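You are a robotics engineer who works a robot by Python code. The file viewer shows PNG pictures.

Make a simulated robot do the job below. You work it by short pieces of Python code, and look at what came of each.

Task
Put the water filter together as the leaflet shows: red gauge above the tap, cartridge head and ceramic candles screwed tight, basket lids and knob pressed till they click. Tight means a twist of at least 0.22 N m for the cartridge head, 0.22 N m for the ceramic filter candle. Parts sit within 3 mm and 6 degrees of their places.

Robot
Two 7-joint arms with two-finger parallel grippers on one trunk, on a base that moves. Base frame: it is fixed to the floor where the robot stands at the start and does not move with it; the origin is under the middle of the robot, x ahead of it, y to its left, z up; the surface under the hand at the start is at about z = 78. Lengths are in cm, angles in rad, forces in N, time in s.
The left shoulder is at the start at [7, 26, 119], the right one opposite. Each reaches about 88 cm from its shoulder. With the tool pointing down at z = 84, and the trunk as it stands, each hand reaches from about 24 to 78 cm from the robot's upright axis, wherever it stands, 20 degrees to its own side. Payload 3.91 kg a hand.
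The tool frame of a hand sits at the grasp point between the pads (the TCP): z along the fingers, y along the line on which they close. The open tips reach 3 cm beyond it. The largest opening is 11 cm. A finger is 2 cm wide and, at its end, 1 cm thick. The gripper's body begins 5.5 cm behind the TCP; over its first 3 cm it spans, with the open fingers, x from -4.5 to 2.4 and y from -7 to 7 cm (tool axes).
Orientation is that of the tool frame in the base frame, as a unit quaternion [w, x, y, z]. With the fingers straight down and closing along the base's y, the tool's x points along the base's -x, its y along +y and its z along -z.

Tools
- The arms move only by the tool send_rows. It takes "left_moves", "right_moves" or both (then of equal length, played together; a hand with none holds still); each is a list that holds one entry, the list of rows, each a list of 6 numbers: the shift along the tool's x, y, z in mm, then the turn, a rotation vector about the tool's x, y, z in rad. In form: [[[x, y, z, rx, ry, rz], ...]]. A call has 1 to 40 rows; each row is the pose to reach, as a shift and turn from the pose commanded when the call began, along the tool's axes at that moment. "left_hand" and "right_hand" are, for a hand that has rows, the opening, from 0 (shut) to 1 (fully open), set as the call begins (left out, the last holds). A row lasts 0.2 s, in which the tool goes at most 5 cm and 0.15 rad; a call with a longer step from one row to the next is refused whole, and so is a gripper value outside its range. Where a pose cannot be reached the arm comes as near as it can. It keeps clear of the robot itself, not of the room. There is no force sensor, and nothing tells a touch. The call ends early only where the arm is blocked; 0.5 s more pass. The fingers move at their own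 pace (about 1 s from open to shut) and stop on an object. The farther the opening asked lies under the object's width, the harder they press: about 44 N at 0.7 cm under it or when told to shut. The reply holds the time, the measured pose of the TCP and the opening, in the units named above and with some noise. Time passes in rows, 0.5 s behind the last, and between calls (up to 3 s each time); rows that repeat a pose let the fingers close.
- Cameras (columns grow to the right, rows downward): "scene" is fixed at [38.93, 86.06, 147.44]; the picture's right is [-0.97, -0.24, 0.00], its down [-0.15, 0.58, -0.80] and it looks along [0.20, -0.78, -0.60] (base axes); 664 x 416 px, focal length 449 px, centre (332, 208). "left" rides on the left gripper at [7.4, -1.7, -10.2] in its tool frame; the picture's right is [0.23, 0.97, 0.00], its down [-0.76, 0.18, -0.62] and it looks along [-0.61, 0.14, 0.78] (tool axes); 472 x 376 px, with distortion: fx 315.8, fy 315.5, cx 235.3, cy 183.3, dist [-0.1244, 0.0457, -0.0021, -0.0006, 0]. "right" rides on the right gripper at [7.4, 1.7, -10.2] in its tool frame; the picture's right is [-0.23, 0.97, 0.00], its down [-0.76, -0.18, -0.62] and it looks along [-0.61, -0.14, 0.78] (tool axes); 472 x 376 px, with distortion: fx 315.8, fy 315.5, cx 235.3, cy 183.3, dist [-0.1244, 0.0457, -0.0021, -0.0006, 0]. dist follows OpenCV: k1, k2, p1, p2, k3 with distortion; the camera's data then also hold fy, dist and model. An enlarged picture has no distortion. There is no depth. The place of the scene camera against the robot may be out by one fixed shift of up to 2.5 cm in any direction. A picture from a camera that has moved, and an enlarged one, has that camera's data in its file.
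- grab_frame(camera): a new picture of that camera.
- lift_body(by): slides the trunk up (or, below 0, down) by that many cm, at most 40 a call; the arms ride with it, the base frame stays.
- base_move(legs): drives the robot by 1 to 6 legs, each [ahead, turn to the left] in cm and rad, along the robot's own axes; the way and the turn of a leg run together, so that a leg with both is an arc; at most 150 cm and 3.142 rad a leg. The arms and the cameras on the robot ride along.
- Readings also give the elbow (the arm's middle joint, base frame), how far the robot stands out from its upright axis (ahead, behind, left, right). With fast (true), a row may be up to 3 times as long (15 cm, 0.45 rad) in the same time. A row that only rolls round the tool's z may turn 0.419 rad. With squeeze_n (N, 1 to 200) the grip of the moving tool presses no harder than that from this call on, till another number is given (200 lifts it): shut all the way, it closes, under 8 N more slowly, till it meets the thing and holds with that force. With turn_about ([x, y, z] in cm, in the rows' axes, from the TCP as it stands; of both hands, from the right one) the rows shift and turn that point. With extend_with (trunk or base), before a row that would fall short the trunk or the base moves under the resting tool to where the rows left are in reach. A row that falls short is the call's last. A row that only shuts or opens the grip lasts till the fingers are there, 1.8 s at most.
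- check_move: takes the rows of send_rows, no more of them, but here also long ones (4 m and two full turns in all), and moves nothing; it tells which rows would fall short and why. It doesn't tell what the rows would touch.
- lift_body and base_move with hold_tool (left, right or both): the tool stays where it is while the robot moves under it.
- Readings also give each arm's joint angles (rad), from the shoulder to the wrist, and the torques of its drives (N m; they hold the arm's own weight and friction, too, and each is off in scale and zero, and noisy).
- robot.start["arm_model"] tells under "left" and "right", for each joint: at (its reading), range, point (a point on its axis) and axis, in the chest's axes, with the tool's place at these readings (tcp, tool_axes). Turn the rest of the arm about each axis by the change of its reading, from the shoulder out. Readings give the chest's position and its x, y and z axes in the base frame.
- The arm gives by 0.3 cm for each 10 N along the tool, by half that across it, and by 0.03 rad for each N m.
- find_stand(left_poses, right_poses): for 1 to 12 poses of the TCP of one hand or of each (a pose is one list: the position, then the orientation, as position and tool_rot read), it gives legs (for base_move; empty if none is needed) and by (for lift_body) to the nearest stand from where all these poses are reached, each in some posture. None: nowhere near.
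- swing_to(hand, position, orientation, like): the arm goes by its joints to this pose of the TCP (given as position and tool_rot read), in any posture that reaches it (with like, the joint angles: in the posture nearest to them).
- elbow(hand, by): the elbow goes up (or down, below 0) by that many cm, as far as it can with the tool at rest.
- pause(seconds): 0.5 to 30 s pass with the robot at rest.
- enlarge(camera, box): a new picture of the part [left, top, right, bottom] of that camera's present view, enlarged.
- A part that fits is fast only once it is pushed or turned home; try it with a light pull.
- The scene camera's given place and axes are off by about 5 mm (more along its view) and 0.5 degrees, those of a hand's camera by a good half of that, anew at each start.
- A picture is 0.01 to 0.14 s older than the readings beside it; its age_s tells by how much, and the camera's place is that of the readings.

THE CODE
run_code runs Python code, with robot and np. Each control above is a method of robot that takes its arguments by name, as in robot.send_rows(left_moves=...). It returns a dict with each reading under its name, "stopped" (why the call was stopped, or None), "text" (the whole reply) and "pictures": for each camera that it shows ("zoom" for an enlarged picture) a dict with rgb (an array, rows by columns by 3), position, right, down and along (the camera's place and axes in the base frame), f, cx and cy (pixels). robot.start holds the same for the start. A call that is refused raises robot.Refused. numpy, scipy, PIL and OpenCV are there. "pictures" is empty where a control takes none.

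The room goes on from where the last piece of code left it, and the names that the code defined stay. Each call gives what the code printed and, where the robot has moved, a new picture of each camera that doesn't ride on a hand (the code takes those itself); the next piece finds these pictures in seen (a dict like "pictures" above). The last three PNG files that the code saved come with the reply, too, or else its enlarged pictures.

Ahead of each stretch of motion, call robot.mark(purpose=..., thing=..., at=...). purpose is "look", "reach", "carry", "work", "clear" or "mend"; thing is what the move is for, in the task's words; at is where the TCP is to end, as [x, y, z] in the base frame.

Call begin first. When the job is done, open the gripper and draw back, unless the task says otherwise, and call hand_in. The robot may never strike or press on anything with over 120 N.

Request:
begin()

```text
The code runs in /workdir/runs/start0.
time: 0.0
left_position: [55.01, 31.27, 105.96]
left_tool_rot: [0.0, 0.0, 1.0, 0.0]
left_finger_gap: 10.98
left_joint angles: [2.066, 0.628, -1.967, 1.628, -1.459, 0.389, 2.513]
left_joint torques: [18.4, -2.38, 7.18, -1.45, 0.15, 0.03, -0.01]
left_elbow: [35.81, 45.82, 133.12]
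right_position: [37.37, -9.98, 105.61]
right_tool_rot: [0.0, 0.0, 1.0, 0.0]
right_finger_gap: 11.0
right_joint angles: [1.951, 0.286, -1.497, 2.281, -1.461, 0.393, -2.683]
right_joint torques: [17.98, 0.67, 3.18, -2.69, 0.42, -0.21, 0.49]
right_elbow: [41.57, -33.6, 133.21]
trunk travel left (down, up): [-70.0, 24.0]
robot x, y, heading: [-0.31, 0.01, 0.001]
stands out: [60.4, 28.4, 54.0, 40.6]
chest position: [0.06, -0.03, 118.95]
chest axes: [[1.0, 0.0, -0.0002], [0.0, 1.0, -0.0001], [0.0002, 0.0001, 1.0]]
at 0 s; pictures: scene
```

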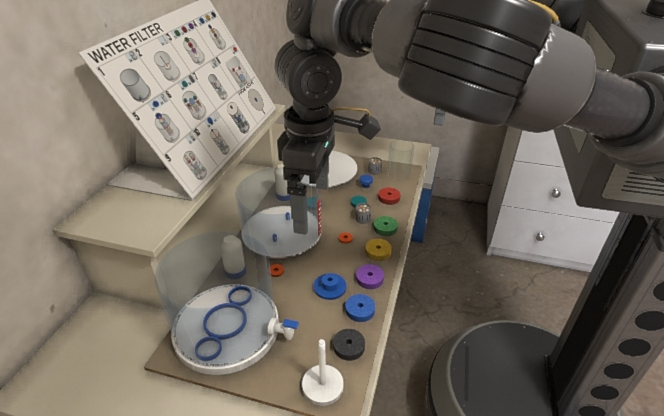

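```python
from PIL import Image
import json
def save(p,name):
    Image.fromarray(p['rgb']).save(name)
print(robot.start.keys())
print(robot.start['arm_model'])
r=robot.enlarge(camera='scene',box=[70,0,290,205]); save(r['pictures']['zoom'],'leaf.png')
print({k:v for k,v in r['pictures']['zoom'].items() if k!='rgb'}, r['pictures']['zoom']['rgb'].shape)
for c in ['left','right']:
    r=robot.grab_frame(camera=c); save(r['pictures'][c],c+'.png')
    print({k:v for k,v in r['pictures'][c].items() if k!='rgb'})
```

```text
dict_keys(['stopped', 'text', 'time', 'left_position', 'left_tool_rot', 'left_finger_gap', 'left_joint angles', 'left_joint torques', 'left_elbow', 'right_position', 'right_tool_rot', 'right_finger_gap', 'right_joint angles', 'right_joint torques', 'right_elbow', 'trunk travel left (down, up)', 'robot x, y, heading', 'stands out', 'chest position', 'chest axes', 'pictures', 'arm_model'])
{'left': {'at': [2.06664, 0.62849, -1.96611, 1.62909, -1.45997, 0.38973, 2.51362], 'range': [[-1.15192, 2.96706], [-0.40143, 2.56563], [-2.56563, 2.56563], [0.03491, 2.51327], [-1.46608, 1.46608], [-2.00713, 2.00713], [-3.00197, 3.00197]], 'point': [[6.98, 18.77, 0.01], [6.98, 26.0, 0.01], [15.05, 32.68, 4.38], [35.94, 45.94, 14.33], [52.61, 29.53, 13.12], [54.99, 31.26, 5.95], [54.98, 31.26, 0.45]], 'axis': [[0.0, -1.0, -0.0001], [-0.476, -0.0001, 0.8794], [-0.7114, -0.5879, -0.3851], [0.2401, 0.3116, -0.9194], [-0.7487, -0.5434, -0.3797], [-0.5875, 0.8092, 0.0005], [0.0005, -0.0003, 1.0]], 'slides': [False, False, False, False, False, False, False], 'tcp': [54.98, 31.27, -13.05], 'tool_axes': [[-1.0, 0.0, 0.0005], [0.0, 1.0, 0.0003], [-0.0005, 0.0003, -1.0]]}, 'right': {'at': [1.95163, 0.28641, -1.49837, 2.28027, -1.45997, 0.39252, -2.68327], 'range': [[-1.15192, 2.96706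], [-0.40143, 2.56563], [-2.56563, 2.56563], [0.03491, 2.51327], [-1.46608, 1.46608], [-2.00713, 2.00713], [-3.00197, 3.00197]], 'point': [[6.98, -18.79, 0.01], [6.98, -26.03, 0.01], [17.09, -29.23, 4.06], [41.4, -33.75, 14.04], [34.64, -11.37, 12.86], [37.3, -10.05, 5.7], [37.3, -10.05, 0.2]], 'axis': [[0.0, -1.0, -0.0001], [0.3719, 0.0001, -0.9283], [0.8905, -0.2826, 0.3567], [-0.3899, -0.0696, 0.9182], [0.8284, 0.4089, 0.3827], [-0.4427, 0.8967, 0.0004], [0.0, 0.0004, -1.0]], 'slides': [False, False, False, False, False, False, False], 'tcp': [37.3, -10.04, -13.3], 'tool_axes': [[-1.0, -0.0003, 0.0], [-0.0003, 1.0, 0.0004], [0.0, 0.0004, -1.0]]}}
{'position': array([ 38.93,  86.06, 147.44]), 'right': array([-0.9696, -0.2449,  0.    ]), 'down': array([-0.1459,  0.5778, -0.803 ]), 'along': array([ 0.1966, -0.7786, -0.5959]), 'f': 910.7, 'cx': 640.4, 'cy': 422.1, 'age_s': 0.103} (416, 664, 3)
{'position': array([ 47.56,  29.5 , 116.11]), 'right': array([-0.227 ,  0.9739, -0.0012]), 'down': array([0.7618, 0.1783, 0.6228]), 'along': array([ 0.6067,  0.1404, -0.7824]), 'f': 315.8, 'cx': 235.3, 'cy': 183.3, 'fy': 315.5, 'dist': array([-0.1244,  0.0457, -0.0021, -0.0006,  0.    ]), 'model': 'radial', 'age_s': 0.021}
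{'position': array([ 29.97,  -8.25, 115.88]), 'right': array([ 0.2266,  0.974 , -0.    ]), 'down': array([ 0.7617, -0.1772,  0.6233]), 'along': array([ 0.6071, -0.1413, -0.782 ]), 'f': 315.8, 'cx': 235.3, 'cy': 183.3, 'fy': 315.5, 'dist': array([-0.1244,  0.0457, -0.0021, -0.0006,  0.    ]), 'model': 'radial', 'age_s': 0.046}
at 0 s; pictures: leaf.png, left.png, right.png
```

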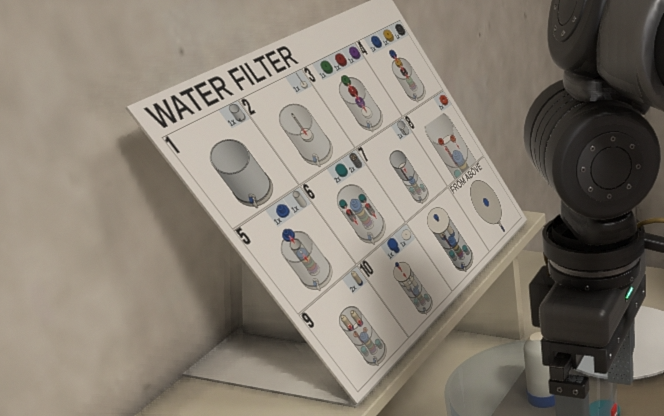

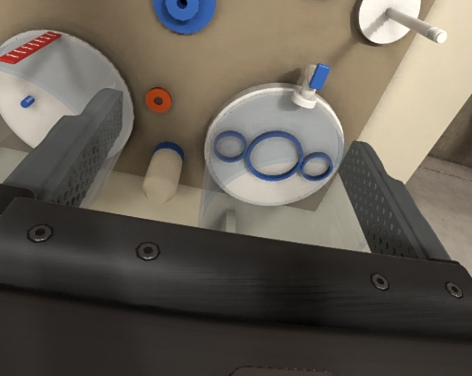

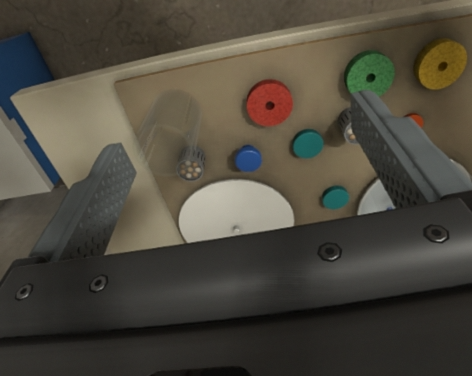

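```python
def zoom(cam,box,name,scale=1):
    r=robot.enlarge(camera=cam,box=box); p=r['pictures']['zoom']
    im=Image.fromarray(p['rgb'])
    if scale!=1: im=im.resize((int(im.width*scale),int(im.height*scale)),Image.LANCZOS)
    im.save(name); return p
zoom('scene',[95,35,200,105],'a.png',1.6)
zoom('scene',[160,0,265,70],'b.png',1.6)
zoom('scene',[125,80,230,150],'c.png',1.6)
```

```text
at 0 s; pictures: a.png, b.png, c.png
```

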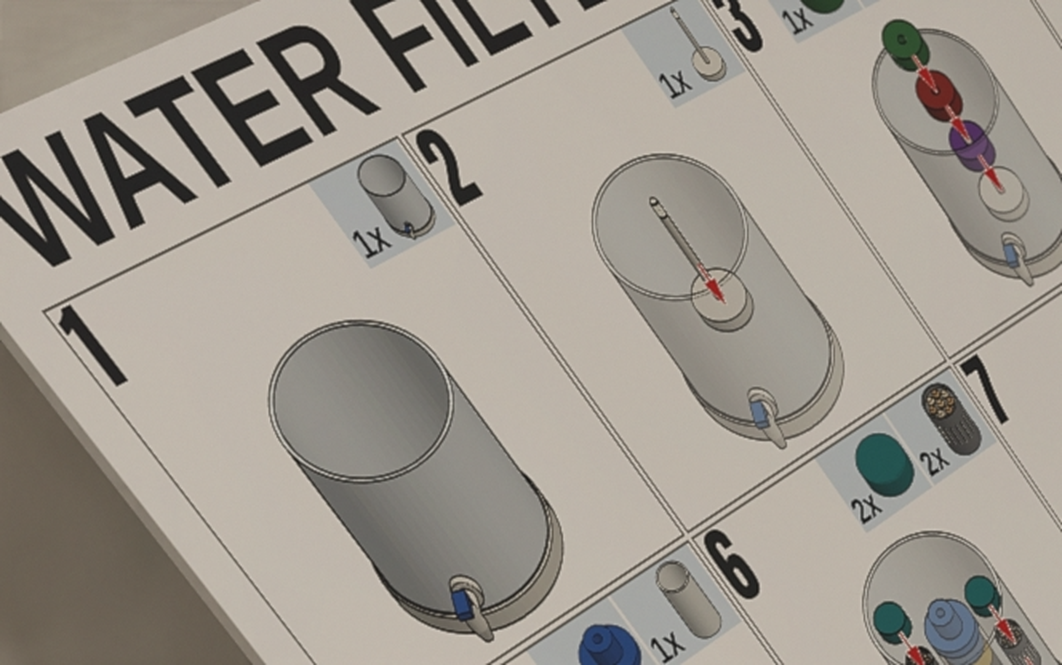

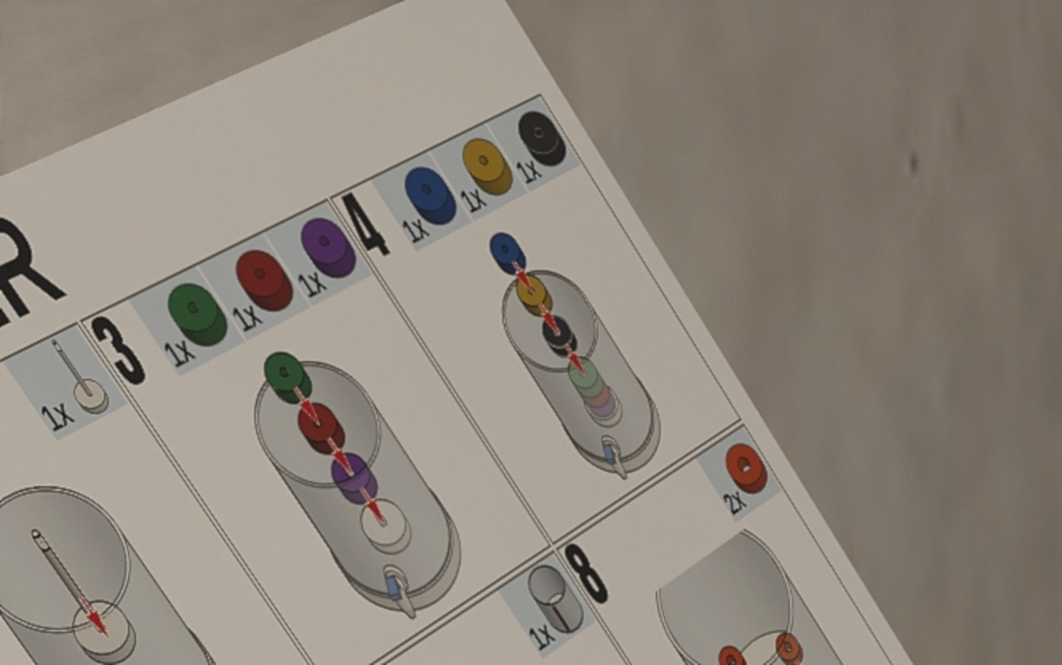

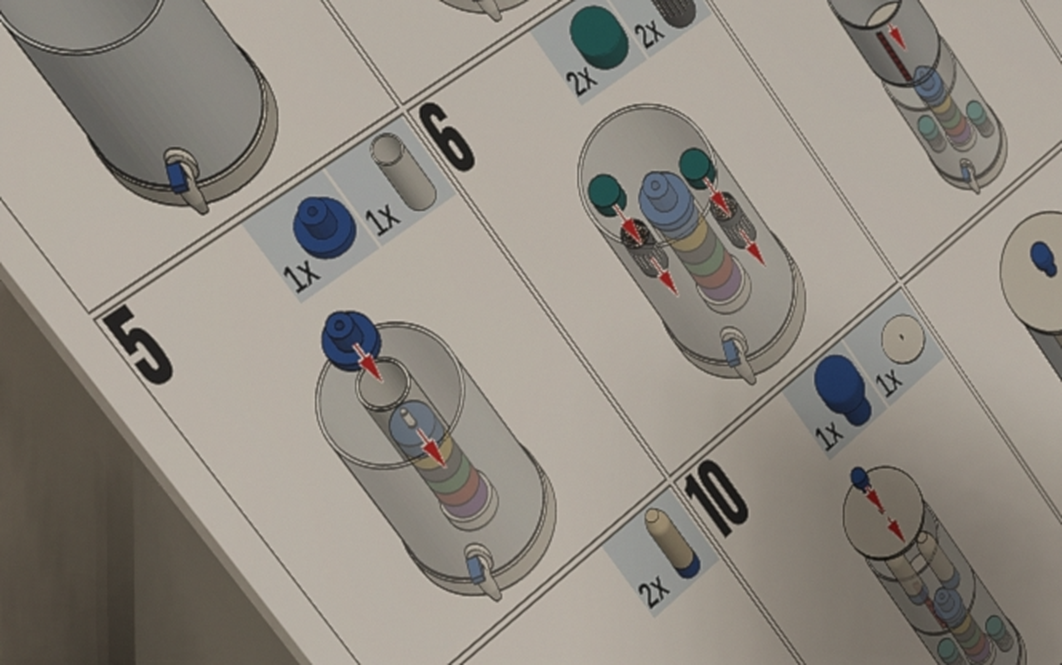

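```python
zoom('scene',[180,40,285,110],'a.png',1.6)
zoom('scene',[150,125,255,195],'b.png',1.6)
zoom('scene',[190,80,295,150],'c.png',1.6)
```

```text
at 0 s; pictures: a.png, b.png, c.png
```

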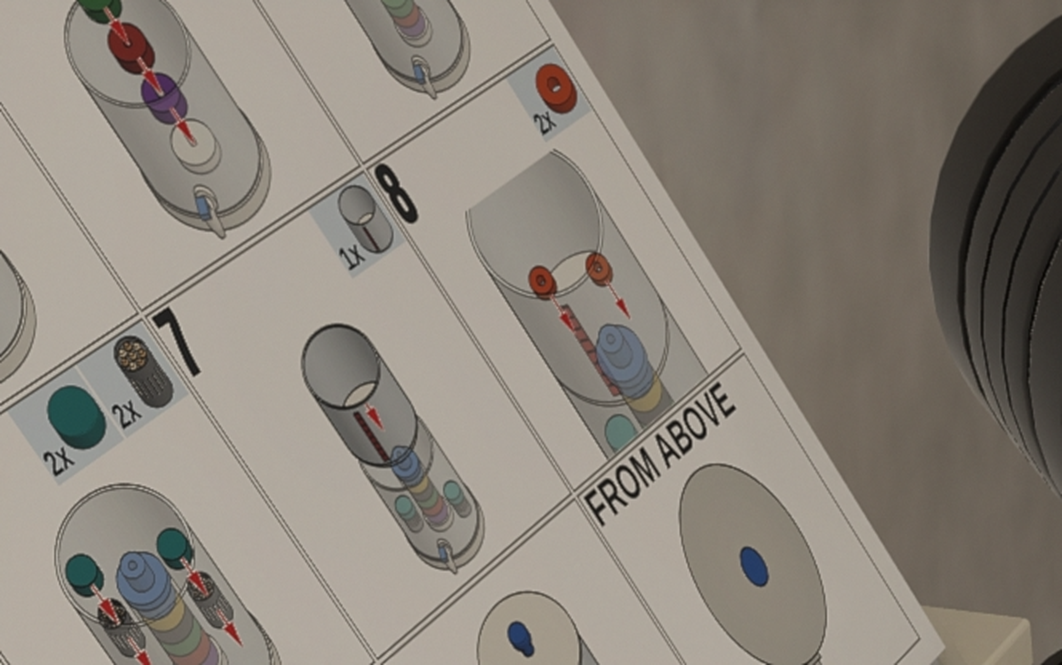

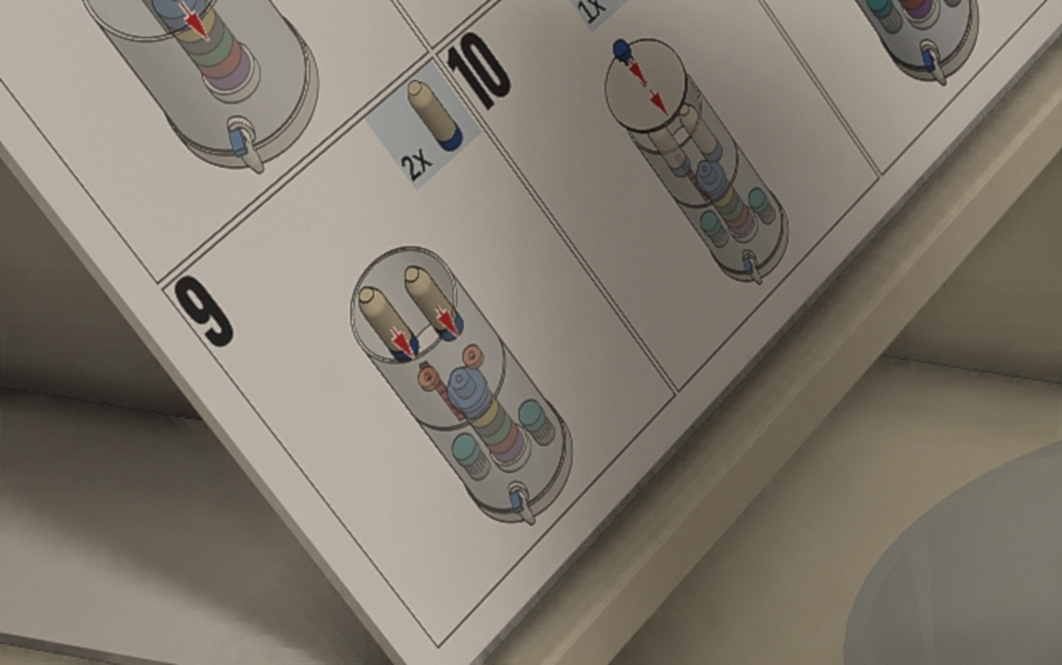

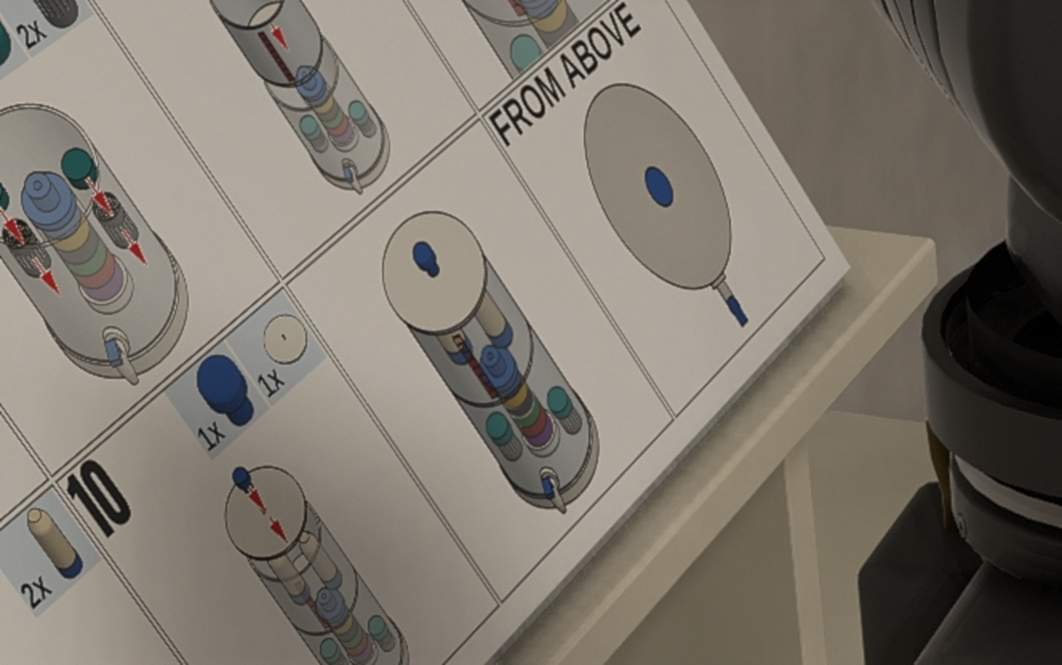

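```python
zoom('scene',[140,220,330,385],'a.png',1.6)
zoom('scene',[280,245,410,410],'b.png',1.6)
zoom('scene',[220,130,440,285],'c.png',1.6)
```

```text
at 0 s; pictures: a.png, b.png, c.png
```

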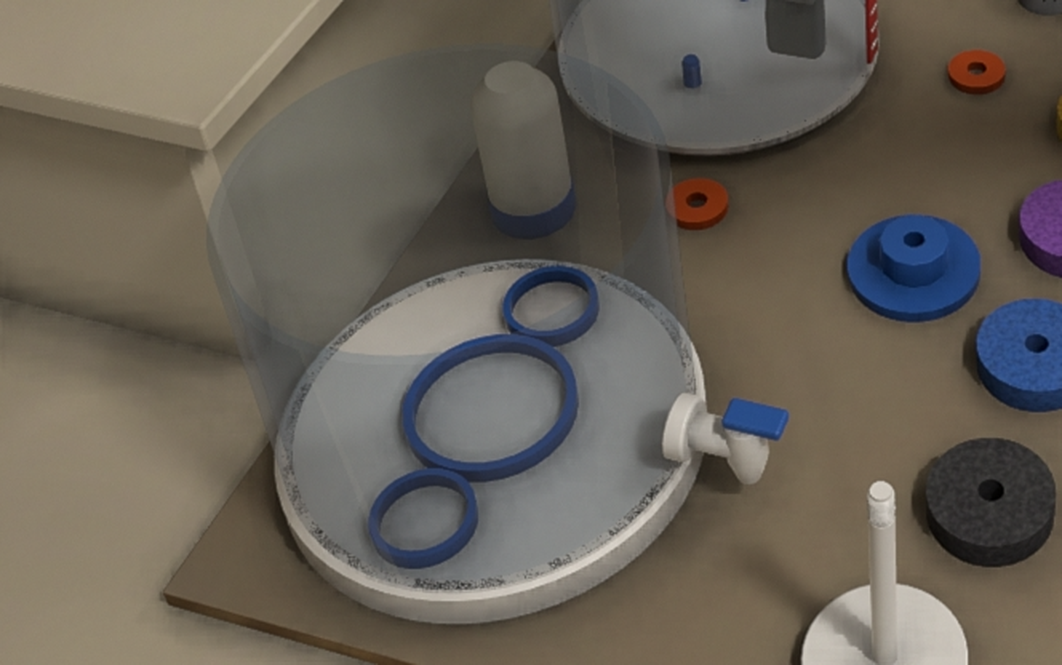

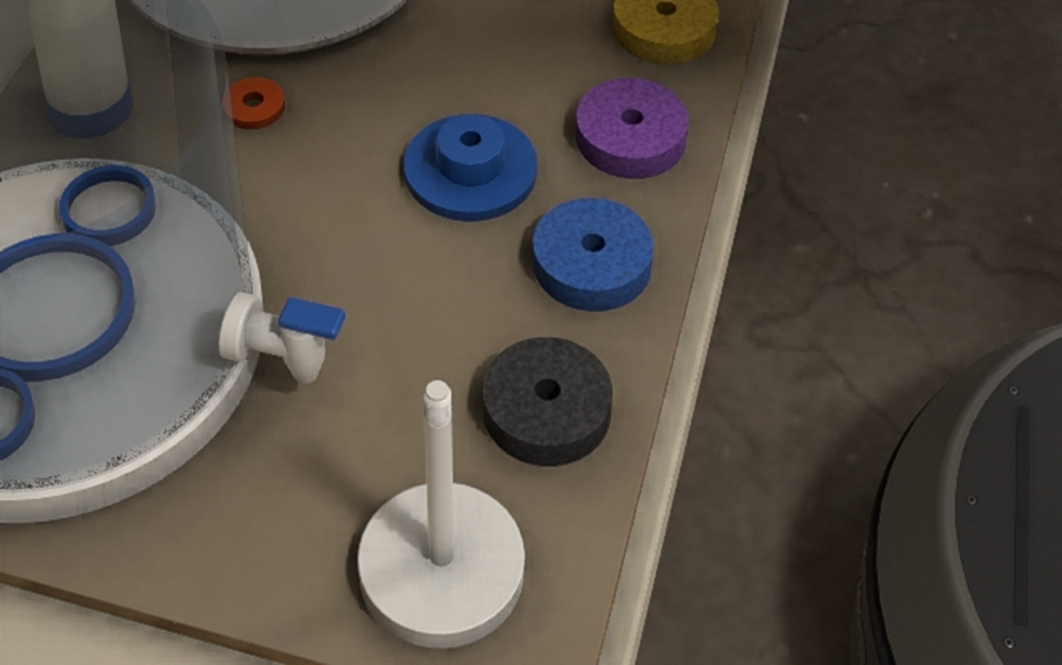

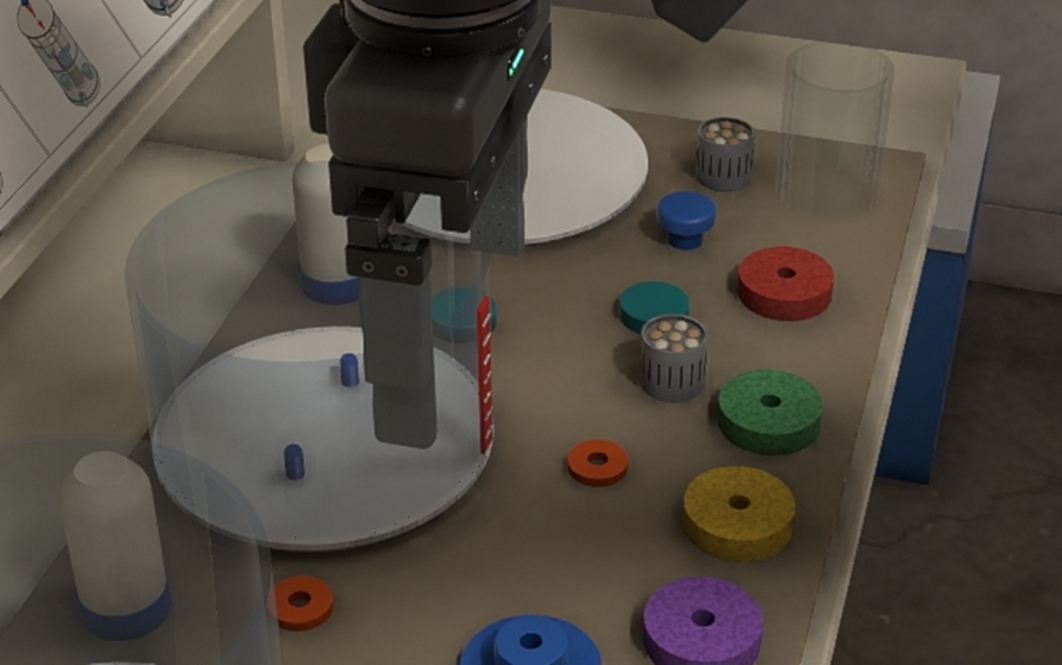

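```python
Z={}
Z['L1']=zoom('left',[180,40,380,220],'a.png',2)
Z['L2']=zoom('left',[290,0,472,110],'b.png',2)
Z['L3']=zoom('left',[0,0,240,210],'c.png',2)
for k in Z: print(k,{a:v for a,v in Z[k].items() if a!='rgb'},Z[k]['rgb'].shape)
```

```text
L1 {'position': array([ 47.56,  29.5 , 116.11]), 'right': array([-0.227 ,  0.9739, -0.0012]), 'down': array([0.7618, 0.1783, 0.6228]), 'along': array([ 0.6067,  0.1404, -0.7824]), 'f': 632.3, 'cx': 140.8, 'cy': 300.2, 'age_s': 0.021} (376, 472, 3)
L2 {'position': array([ 47.56,  29.5 , 116.11]), 'right': array([-0.227 ,  0.9739, -0.0012]), 'down': array([0.7618, 0.1783, 0.6228]), 'along': array([ 0.6067,  0.1404, -0.7824]), 'f': 738.3, 'cx': -129.3, 'cy': 496.3, 'age_s': 0.021} (376, 472, 3)
L3 {'position': array([ 47.56,  29.5 , 116.11]), 'right': array([-0.227 ,  0.9739, -0.0012]), 'down': array([0.7618, 0.1783, 0.6228]), 'along': array([ 0.6067,  0.1404, -0.7824]), 'f': 523.9, 'cx': 441.8, 'cy': 328.3, 'age_s': 0.021} (376, 472, 3)
at 0 s; pictures: a.png, b.png, c.png
```

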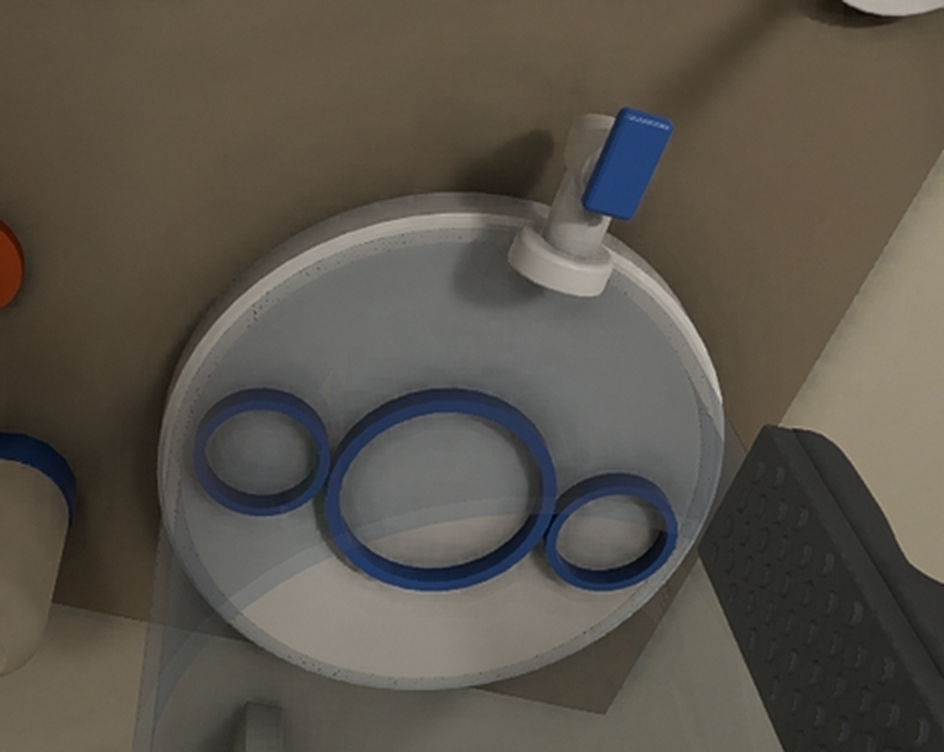

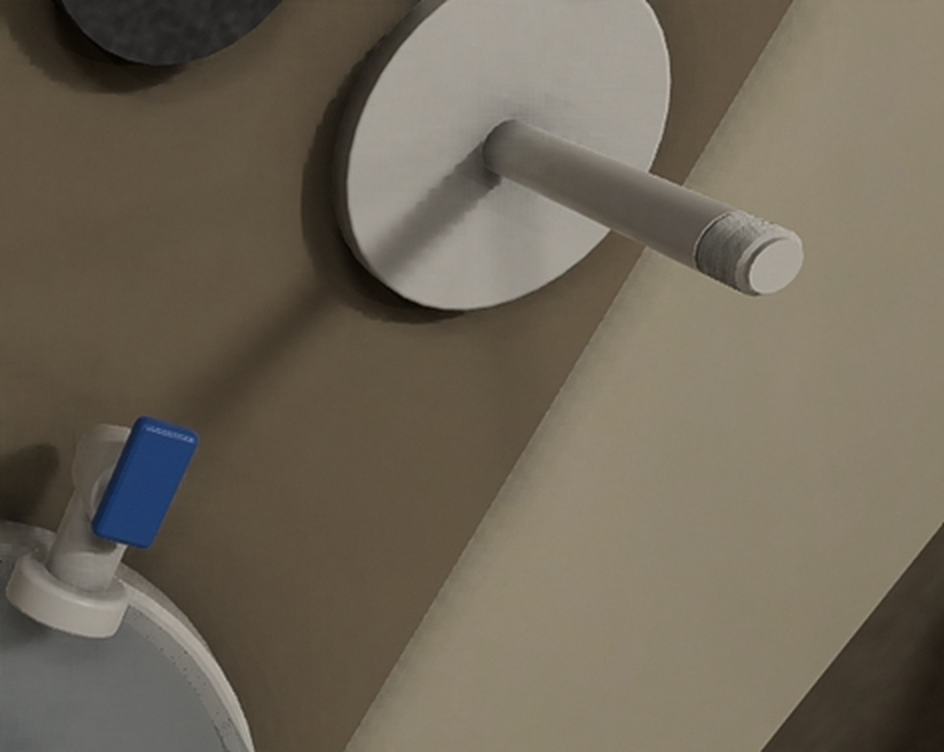

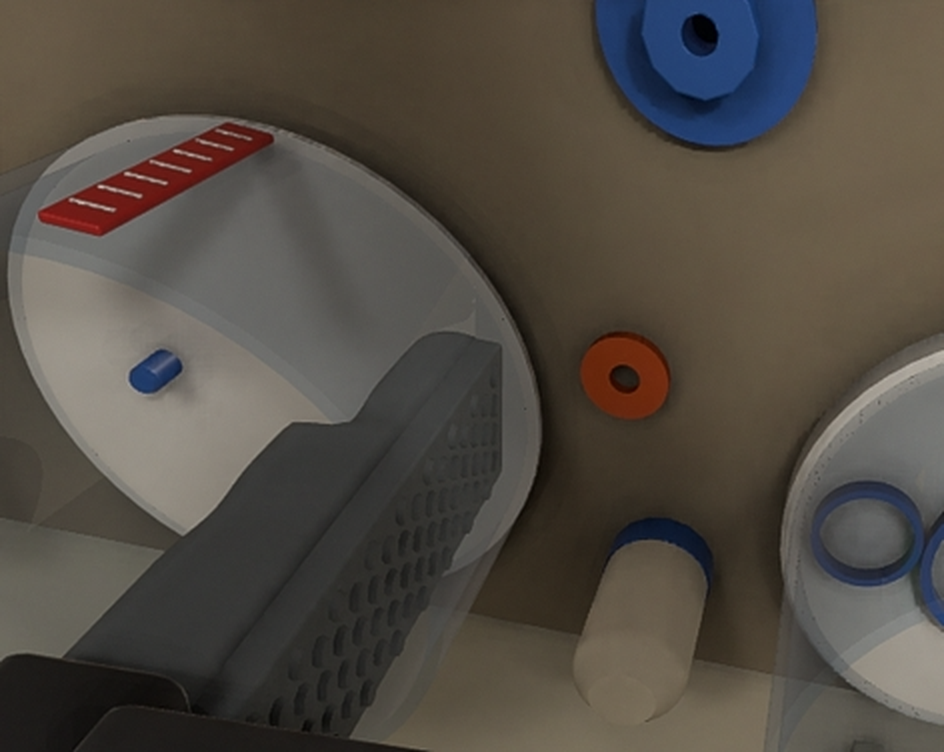

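```python
Z['R1']=zoom('right',[120,70,320,250],'a.png',2)
Z['R2']=zoom('right',[280,30,472,220],'b.png',2)
for k in ['R1','R2']: print(k,{a:v for a,v in Z[k].items() if a!='rgb'},Z[k]['rgb'].shape)
```

```text
R1 {'position': array([ 29.97,  -8.25, 115.88]), 'right': array([ 0.2266,  0.974 , -0.    ]), 'down': array([ 0.7617, -0.1772,  0.6233]), 'along': array([ 0.6071, -0.1413, -0.782 ]), 'f': 642.5, 'cx': 268.3, 'cy': 237.1, 'age_s': 0.046} (376, 472, 3)
R2 {'position': array([ 29.97,  -8.25, 115.88]), 'right': array([ 0.2266,  0.974 , -0.    ]), 'down': array([ 0.7617, -0.1772,  0.6233]), 'along': array([ 0.6071, -0.1413, -0.782 ]), 'f': 580.1, 'cx': -17.3, 'cy': 303.4, 'age_s': 0.046} (376, 472, 3)
at 0 s; pictures: a.png, b.png
```

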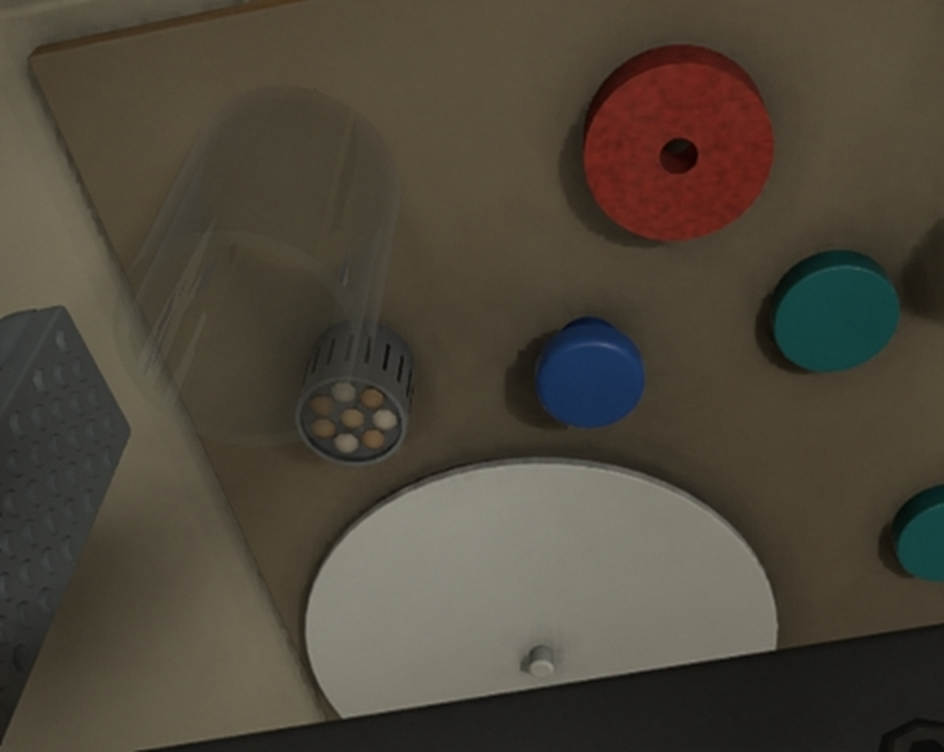

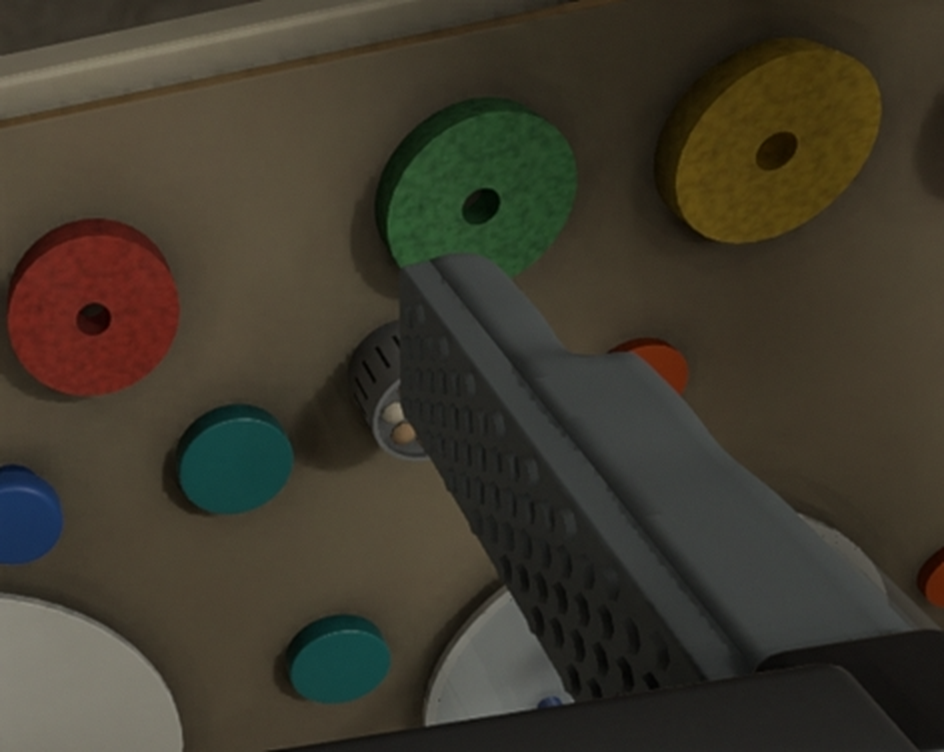

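```python
import cv2
from scipy.spatial.transform import Rotation as Rot
from scipy.optimize import least_squares
np.set_printoptions(precision=3,suppress=True,linewidth=150)
Z['Sa']=zoom('scene',[140,220,330,385],'/tmp/x.png')
Z['Sb']=zoom('scene',[280,245,410,410],'/tmp/x.png')
Z['Sc']=zoom('scene',[220,130,440,285],'/tmp/x.png')
def ray(p,u,v,s=1):
    u=(u+.5)/s-.5; v=(v+.5)/s-.5
    if 'dist' in p:
        K=np.array([[p['f'],0,p['cx']],[0,p['fy'],p['cy']],[0,0,1.]])
        x,y=cv2.undistortPoints(np.array([[[u,v]]],float),K,np.array(p['dist'],float))[0,0]
    else:
        x=(u-p['cx'])/p['f']; y=(v-p['cy'])/p['f']
    d=x*p['right']+y*p['down']+p['along']
    return np.array(p['position'],float),d/np.linalg.norm(d)
def tri(rs):
    A=np.zeros((3,3));b=np.zeros(3)
    for o,d in rs:
        M=np.eye(3)-np.outer(d,d);A+=M;b+=M@o
    X=np.linalg.solve(A,b)
    return X,[float(np.linalg.norm(np.cross(X-o,d))) for o,d in rs]
def onz(p,u,v,z,s=1):
    o,d=ray(p,u,v,s); return o+d*(z-o[2])/d[2]
F={'rodtop':(('Sb',437,390),('L2',774,264)),'rodbase':(('Sb',441,558),('L2',505,150)),
'head':(('Sb',470,138),('L3',700,35)),'wash1':(('Sb',253,99),('L3',624,378)),'cand1':(('Sa',513,76),('L3',622,699)),
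'tap':(('Sa',755,417),('L1',627,163)),'ring':(('Sa',489,401),('L1',441,495)),'ringR':(('Sa',551,301),('L1',260,457)),
'ringL':(('Sa',423,513),('L1',613,537)),'red':(('Sc',787,272),('R1',678,156)),'green':(('Sc',770,401),('R2',481,206)),
'yellow':(('Sc',739,502),('R2',776,151)),'knob':(('Sc',686,207),('R1',590,382)),'bask2':(('Sc',725,131),('R1',352,417)),
'tl1':(('Sc',654,299),('R1',836,318)),'matc1':(('Sa',166,594),('L1',606,712)),'matc2':(('Sc',924,154),('R1',30,56))}
for k,(a,b) in F.items():
    X,e=tri([ray(Z[a[0]],a[1],a[2],1.6),ray(Z[b[0]],b[1],b[2],2)])
    print(k,X,np.round(e,2))
```

```text
rodtop [49.895 45.996 91.776] [0.74 0.74]
rodbase [49.89  46.181 81.295] [0.67 0.67]
head [53.817 25.724 83.768] [0.79 0.79]
wash1 [65.675 23.874 81.251] [1.08 1.08]
cand1 [74.122 25.671 88.861] [1.2 1.2]
tap [56.938 39.908 86.257] [0.94 0.94]
ring [69.675 39.533 82.503] [1.2 1.2]
ringR [69.382 33.478 82.713] [1.13 1.13]
ringL [69.913 45.613 82.459] [1.13 1.13]
red [46.894 -8.096 82.226] [0.93 0.93]
green [46.068  3.71  81.87 ] [0.89 0.89]
yellow [46.395 12.019 81.682] [0.85 0.85]
knob [ 53.697 -12.116  82.887] [1.13 1.13]
bask2 [ 52.605 -19.542  84.058] [1.21 1.21]
tl1 [53.992 -4.151 81.501] [1.12 1.12]
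matc1 [80.132 50.169 79.344] [1.15 1.15]
matc2 [ 40.267 -24.854  81.574] [0.9 0.9]
at 0 s; pictures: x.png
```

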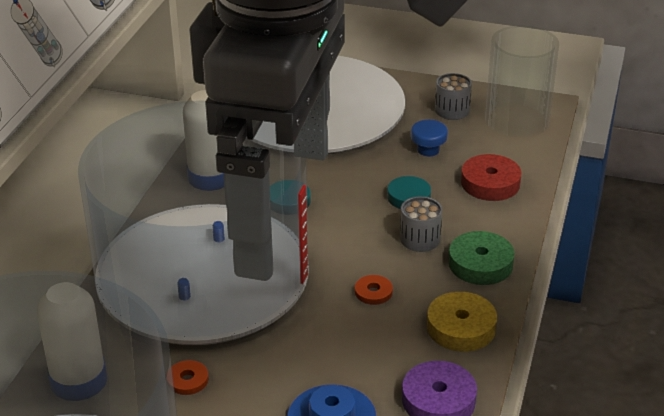

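```python
Z['Sf']=zoom('scene',[270,170,370,240],'a.png',1.6)
Z['Sg']=zoom('scene',[330,130,440,200],'b.png',1.6)
def proj(p,X,s=1):
    X=np.atleast_2d(np.array(X,float))-p['position']
    x=X@p['right']/(X@p['along']); y=X@p['down']/(X@p['along'])
    if 'dist' in p:
        k1,k2,p1,p2,k3=p['dist']; r2=x*x+y*y; c=1+k1*r2+k2*r2*r2
        x,y=x*c+2*p1*x*y+p2*(r2+2*x*x), y*c+p1*(r2+2*y*y)+2*p2*x*y
    u=x*p['f']+p['cx']; v=y*p.get('fy',p['f'])+p['cy']
    return np.squeeze(np.stack([(u+.5)*s-.5,(v+.5)*s-.5],-1))
for X in [(54.01,37.77,102.96),(56.01,37.77,102.96),(54.01,25.78,102.96),(56.01,25.78,102.96)]:
    print(X,proj(Z['Sf'],X,1.6))
```

```text
(54.01, 37.77, 102.96) [467.715 718.875]
(56.01, 37.77, 102.96) [346.082 698.334]
(54.01, 25.78, 102.96) [653.456 288.27 ]
(56.01, 25.78, 102.96) [545.657 272.431]
at 0 s; pictures: a.png, b.png
```

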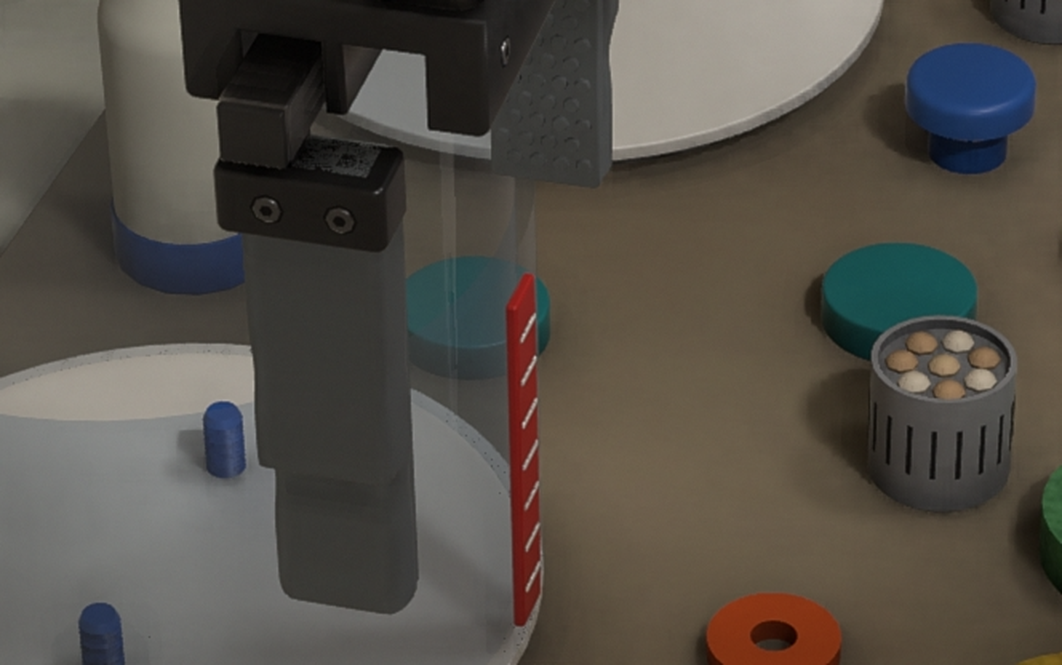

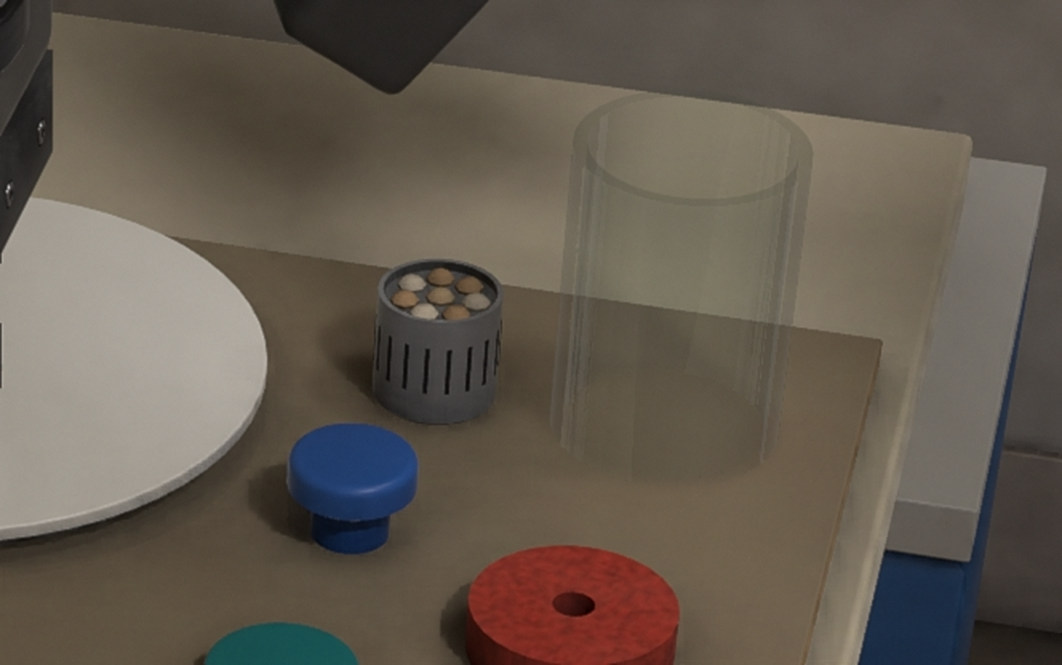

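```python
def adj(p,dp,dr):
    # correction in the camera's own axes (right,down,along)
    R=np.stack([p['right'],p['down'],p['along']],1).astype(float)
    U,_,Vt=np.linalg.svd(R);R=U@Vt
    q=dict(p); q['position']=np.array(p['position'],float)+R@dp
    R2=R@Rot.from_rotvec(dr).as_matrix()
    q['right'],q['down'],q['along']=R2.T
    return q
names=list(F)
X0=np.array([tri([ray(Z[a[0]],a[1],a[2],1.6),ray(Z[b[0]],b[1],b[2],2)])[0] for a,b in F.values()])
known=[((56.01,25.78,102.96),(493,173)),((54.01,25.78,102.96),(600,186)),((56.01,37.77,102.96),(280,598)),((54.01,37.77,102.96),(400,615))]
def res(x):
    c={'S':x[0:6],'L':x[6:12],'R':x[12:18]};X=x[18:].reshape(-1,3);r=[]
    for i,k in enumerate(names):
        for (n,u,v) in F[k]:
            p=adj(Z[n],c[n[0]][:3],c[n[0]][3:]);s=1.6 if n[0]=='S' else 2
            r+=list((proj(p,X[i],s)-[u,v])/2.0)
    p=adj(Z['Sf'],c['S'][:3],c['S'][3:])
    for Xk,uv in known: r+=list((proj(p,Xk,1.6)-uv)/8)
    r+=list(c['S'][:3]/1.5)+list(c['S'][3:]/0.008)
    for h in 'LR': r+=list(c[h][:3]/0.25)+list(c[h][3:]/0.005)
    I=names.index
    r+=[(X[I('red'),2]-X[I('green'),2])/.03,(X[I('yellow'),2]-X[I('green'),2])/.03,(X[I('ringR'),2]-X[I('ringL'),2])/.03,(X[I('matc1'),2]-X[I('matc2'),2])/.05]
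    r+=list((X[I('rodtop'),:2]-X[I('rodbase'),:2])/.05)
    return np.array(r)
s=least_squares(res,np.r_[np.zeros(18),X0.ravel()])
print(s.cost, s.x[:18].reshape(3,6))
P0=dict(zip(names,s.x[18:].reshape(-1,3)))
for k in names: print(k,P0[k])
CAL={'scene':s.x[0:6].copy(),'left':s.x[6:12].copy(),'right':s.x[12:18].copy()}
print(np.round(res(s.x),1))
```

```text
6.280073817064387 [[ 0.774  1.399  1.732 -0.005  0.002 -0.002]
 [-0.085  0.265  0.016 -0.     0.     0.   ]
 [-0.042  0.102 -0.088 -0.002 -0.001  0.   ]]
rodtop [49.482 46.55  90.872]
rodbase [49.5   46.566 80.336]
head [53.675 25.353 81.475]
wash1 [65.552 23.737 79.685]
cand1 [73.497 25.922 88.192]
tap [56.585 40.217 85.135]
ring [69.169 39.741 81.72 ]
ringR [68.959 33.651 81.824]
ringL [69.351 45.812 81.827]
red [46.79  -7.978 80.586]
green [45.842  4.194 80.583]
yellow [46.13  12.66  80.584]
knob [ 53.527 -12.037  81.459]
bask2 [ 52.459 -19.695  82.465]
tl1 [53.761 -3.876 80.191]
matc1 [79.289 50.24  79.004]
matc2 [ 40.163 -25.923  79.004]
[-0.   0.3  0.   0.2 -0.8 -0.4 -0.  -0.7  0.1  0.  -0.   0.  -0.2 -0.1  0.  -0.1 -0.4 -0.5  0.2 -0.4  0.6  0.2 -0.1  0.4  1.   0.7 -0.3  0.9  0.
 -0.3  0.2  0.   0.2  0.4 -0.2  0.2 -0.7 -0.1 -0.1 -0.4  0.1 -0.2  0.1  0.   0.   0.  -0.   0.  -0.  -0.   0.  -0.   0.4  0.4 -0.   0.3  0.4  0.3
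 -0.   0.3 -0.3 -0.2  0.1 -0.3 -0.1 -0.  -0.  -0.  -0.4 -0.4 -0.   0.  -0.3 -0.3  0.3  0.1  0.5  0.9  1.2 -0.6  0.3 -0.2 -0.3  1.1  0.1 -0.1  0.
  0.  -0.2  0.4 -0.4 -0.4 -0.1  0.1  0.1  0.  -0.1 -0.  -0.4 -0.3]
at 0 s; pictures: none, as the robot has not moved
```

```python
def C(p,cam): return adj(p,CAL[cam][:3],CAL[cam][3:])
def show(p,name,s=1.6,circles=(),pts=(),gain=None,grid=False):
    im=p['rgb'].astype(np.float32)
    if gain is not None:
        lo,hi=gain; im=(im-lo)*255/(hi-lo)
    im=np.clip(im,0,255).astype(np.uint8)
    im=cv2.resize(im,None,fx=s,fy=s,interpolation=cv2.INTER_CUBIC)
    for c in circles:
        x,y,z,r=c[:4];t=np.linspace(0,2*np.pi,49)[:-1]
        uv=proj(p,np.stack([x+r*np.cos(t),y+r*np.sin(t),z+0*t],1),s)
        for u,v in uv:
            if abs(u)<1e4 and abs(v)<1e4: cv2.circle(im,(int(u*16),int(v*16)),16,(255,255,0),-1,cv2.LINE_AA,4)
    for X in pts:
        u,v=proj(p,X,s)
        if abs(u)<1e4 and abs(v)<1e4: cv2.drawMarker(im,(int(round(u)),int(round(v))),(255,0,255),cv2.MARKER_CROSS,12,1)
    Image.fromarray(im).save(name)
def avgzoom(cam,box,n=4):
    ps=[robot.enlarge(camera=cam,box=box)['pictures']['zoom'] for i in range(n)]
    p=dict(ps[0]); p['rgb']=np.mean([q['rgb'].astype(np.float32) for q in ps],0)
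    return p
Z['St1']=avgzoom('scene',[145,225,295,320]); show(Z['St1'],'a.png',gain=(60,170))
Z['St2']=avgzoom('scene',[215,160,365,260]); show(Z['St2'],'b.png',gain=(50,190))
Z['Lt']=avgzoom('left',[180,100,380,260]); show(Z['Lt'],'c.png',s=2,gain=(50,170))
print(np.std(Z['St1']['rgb']-robot.enlarge(camera='scene',box=[145,225,295,320])['pictures']['zoom']['rgb']))
```

```text
0.92270136
at 0 s; pictures: a.png, b.png, c.png
```

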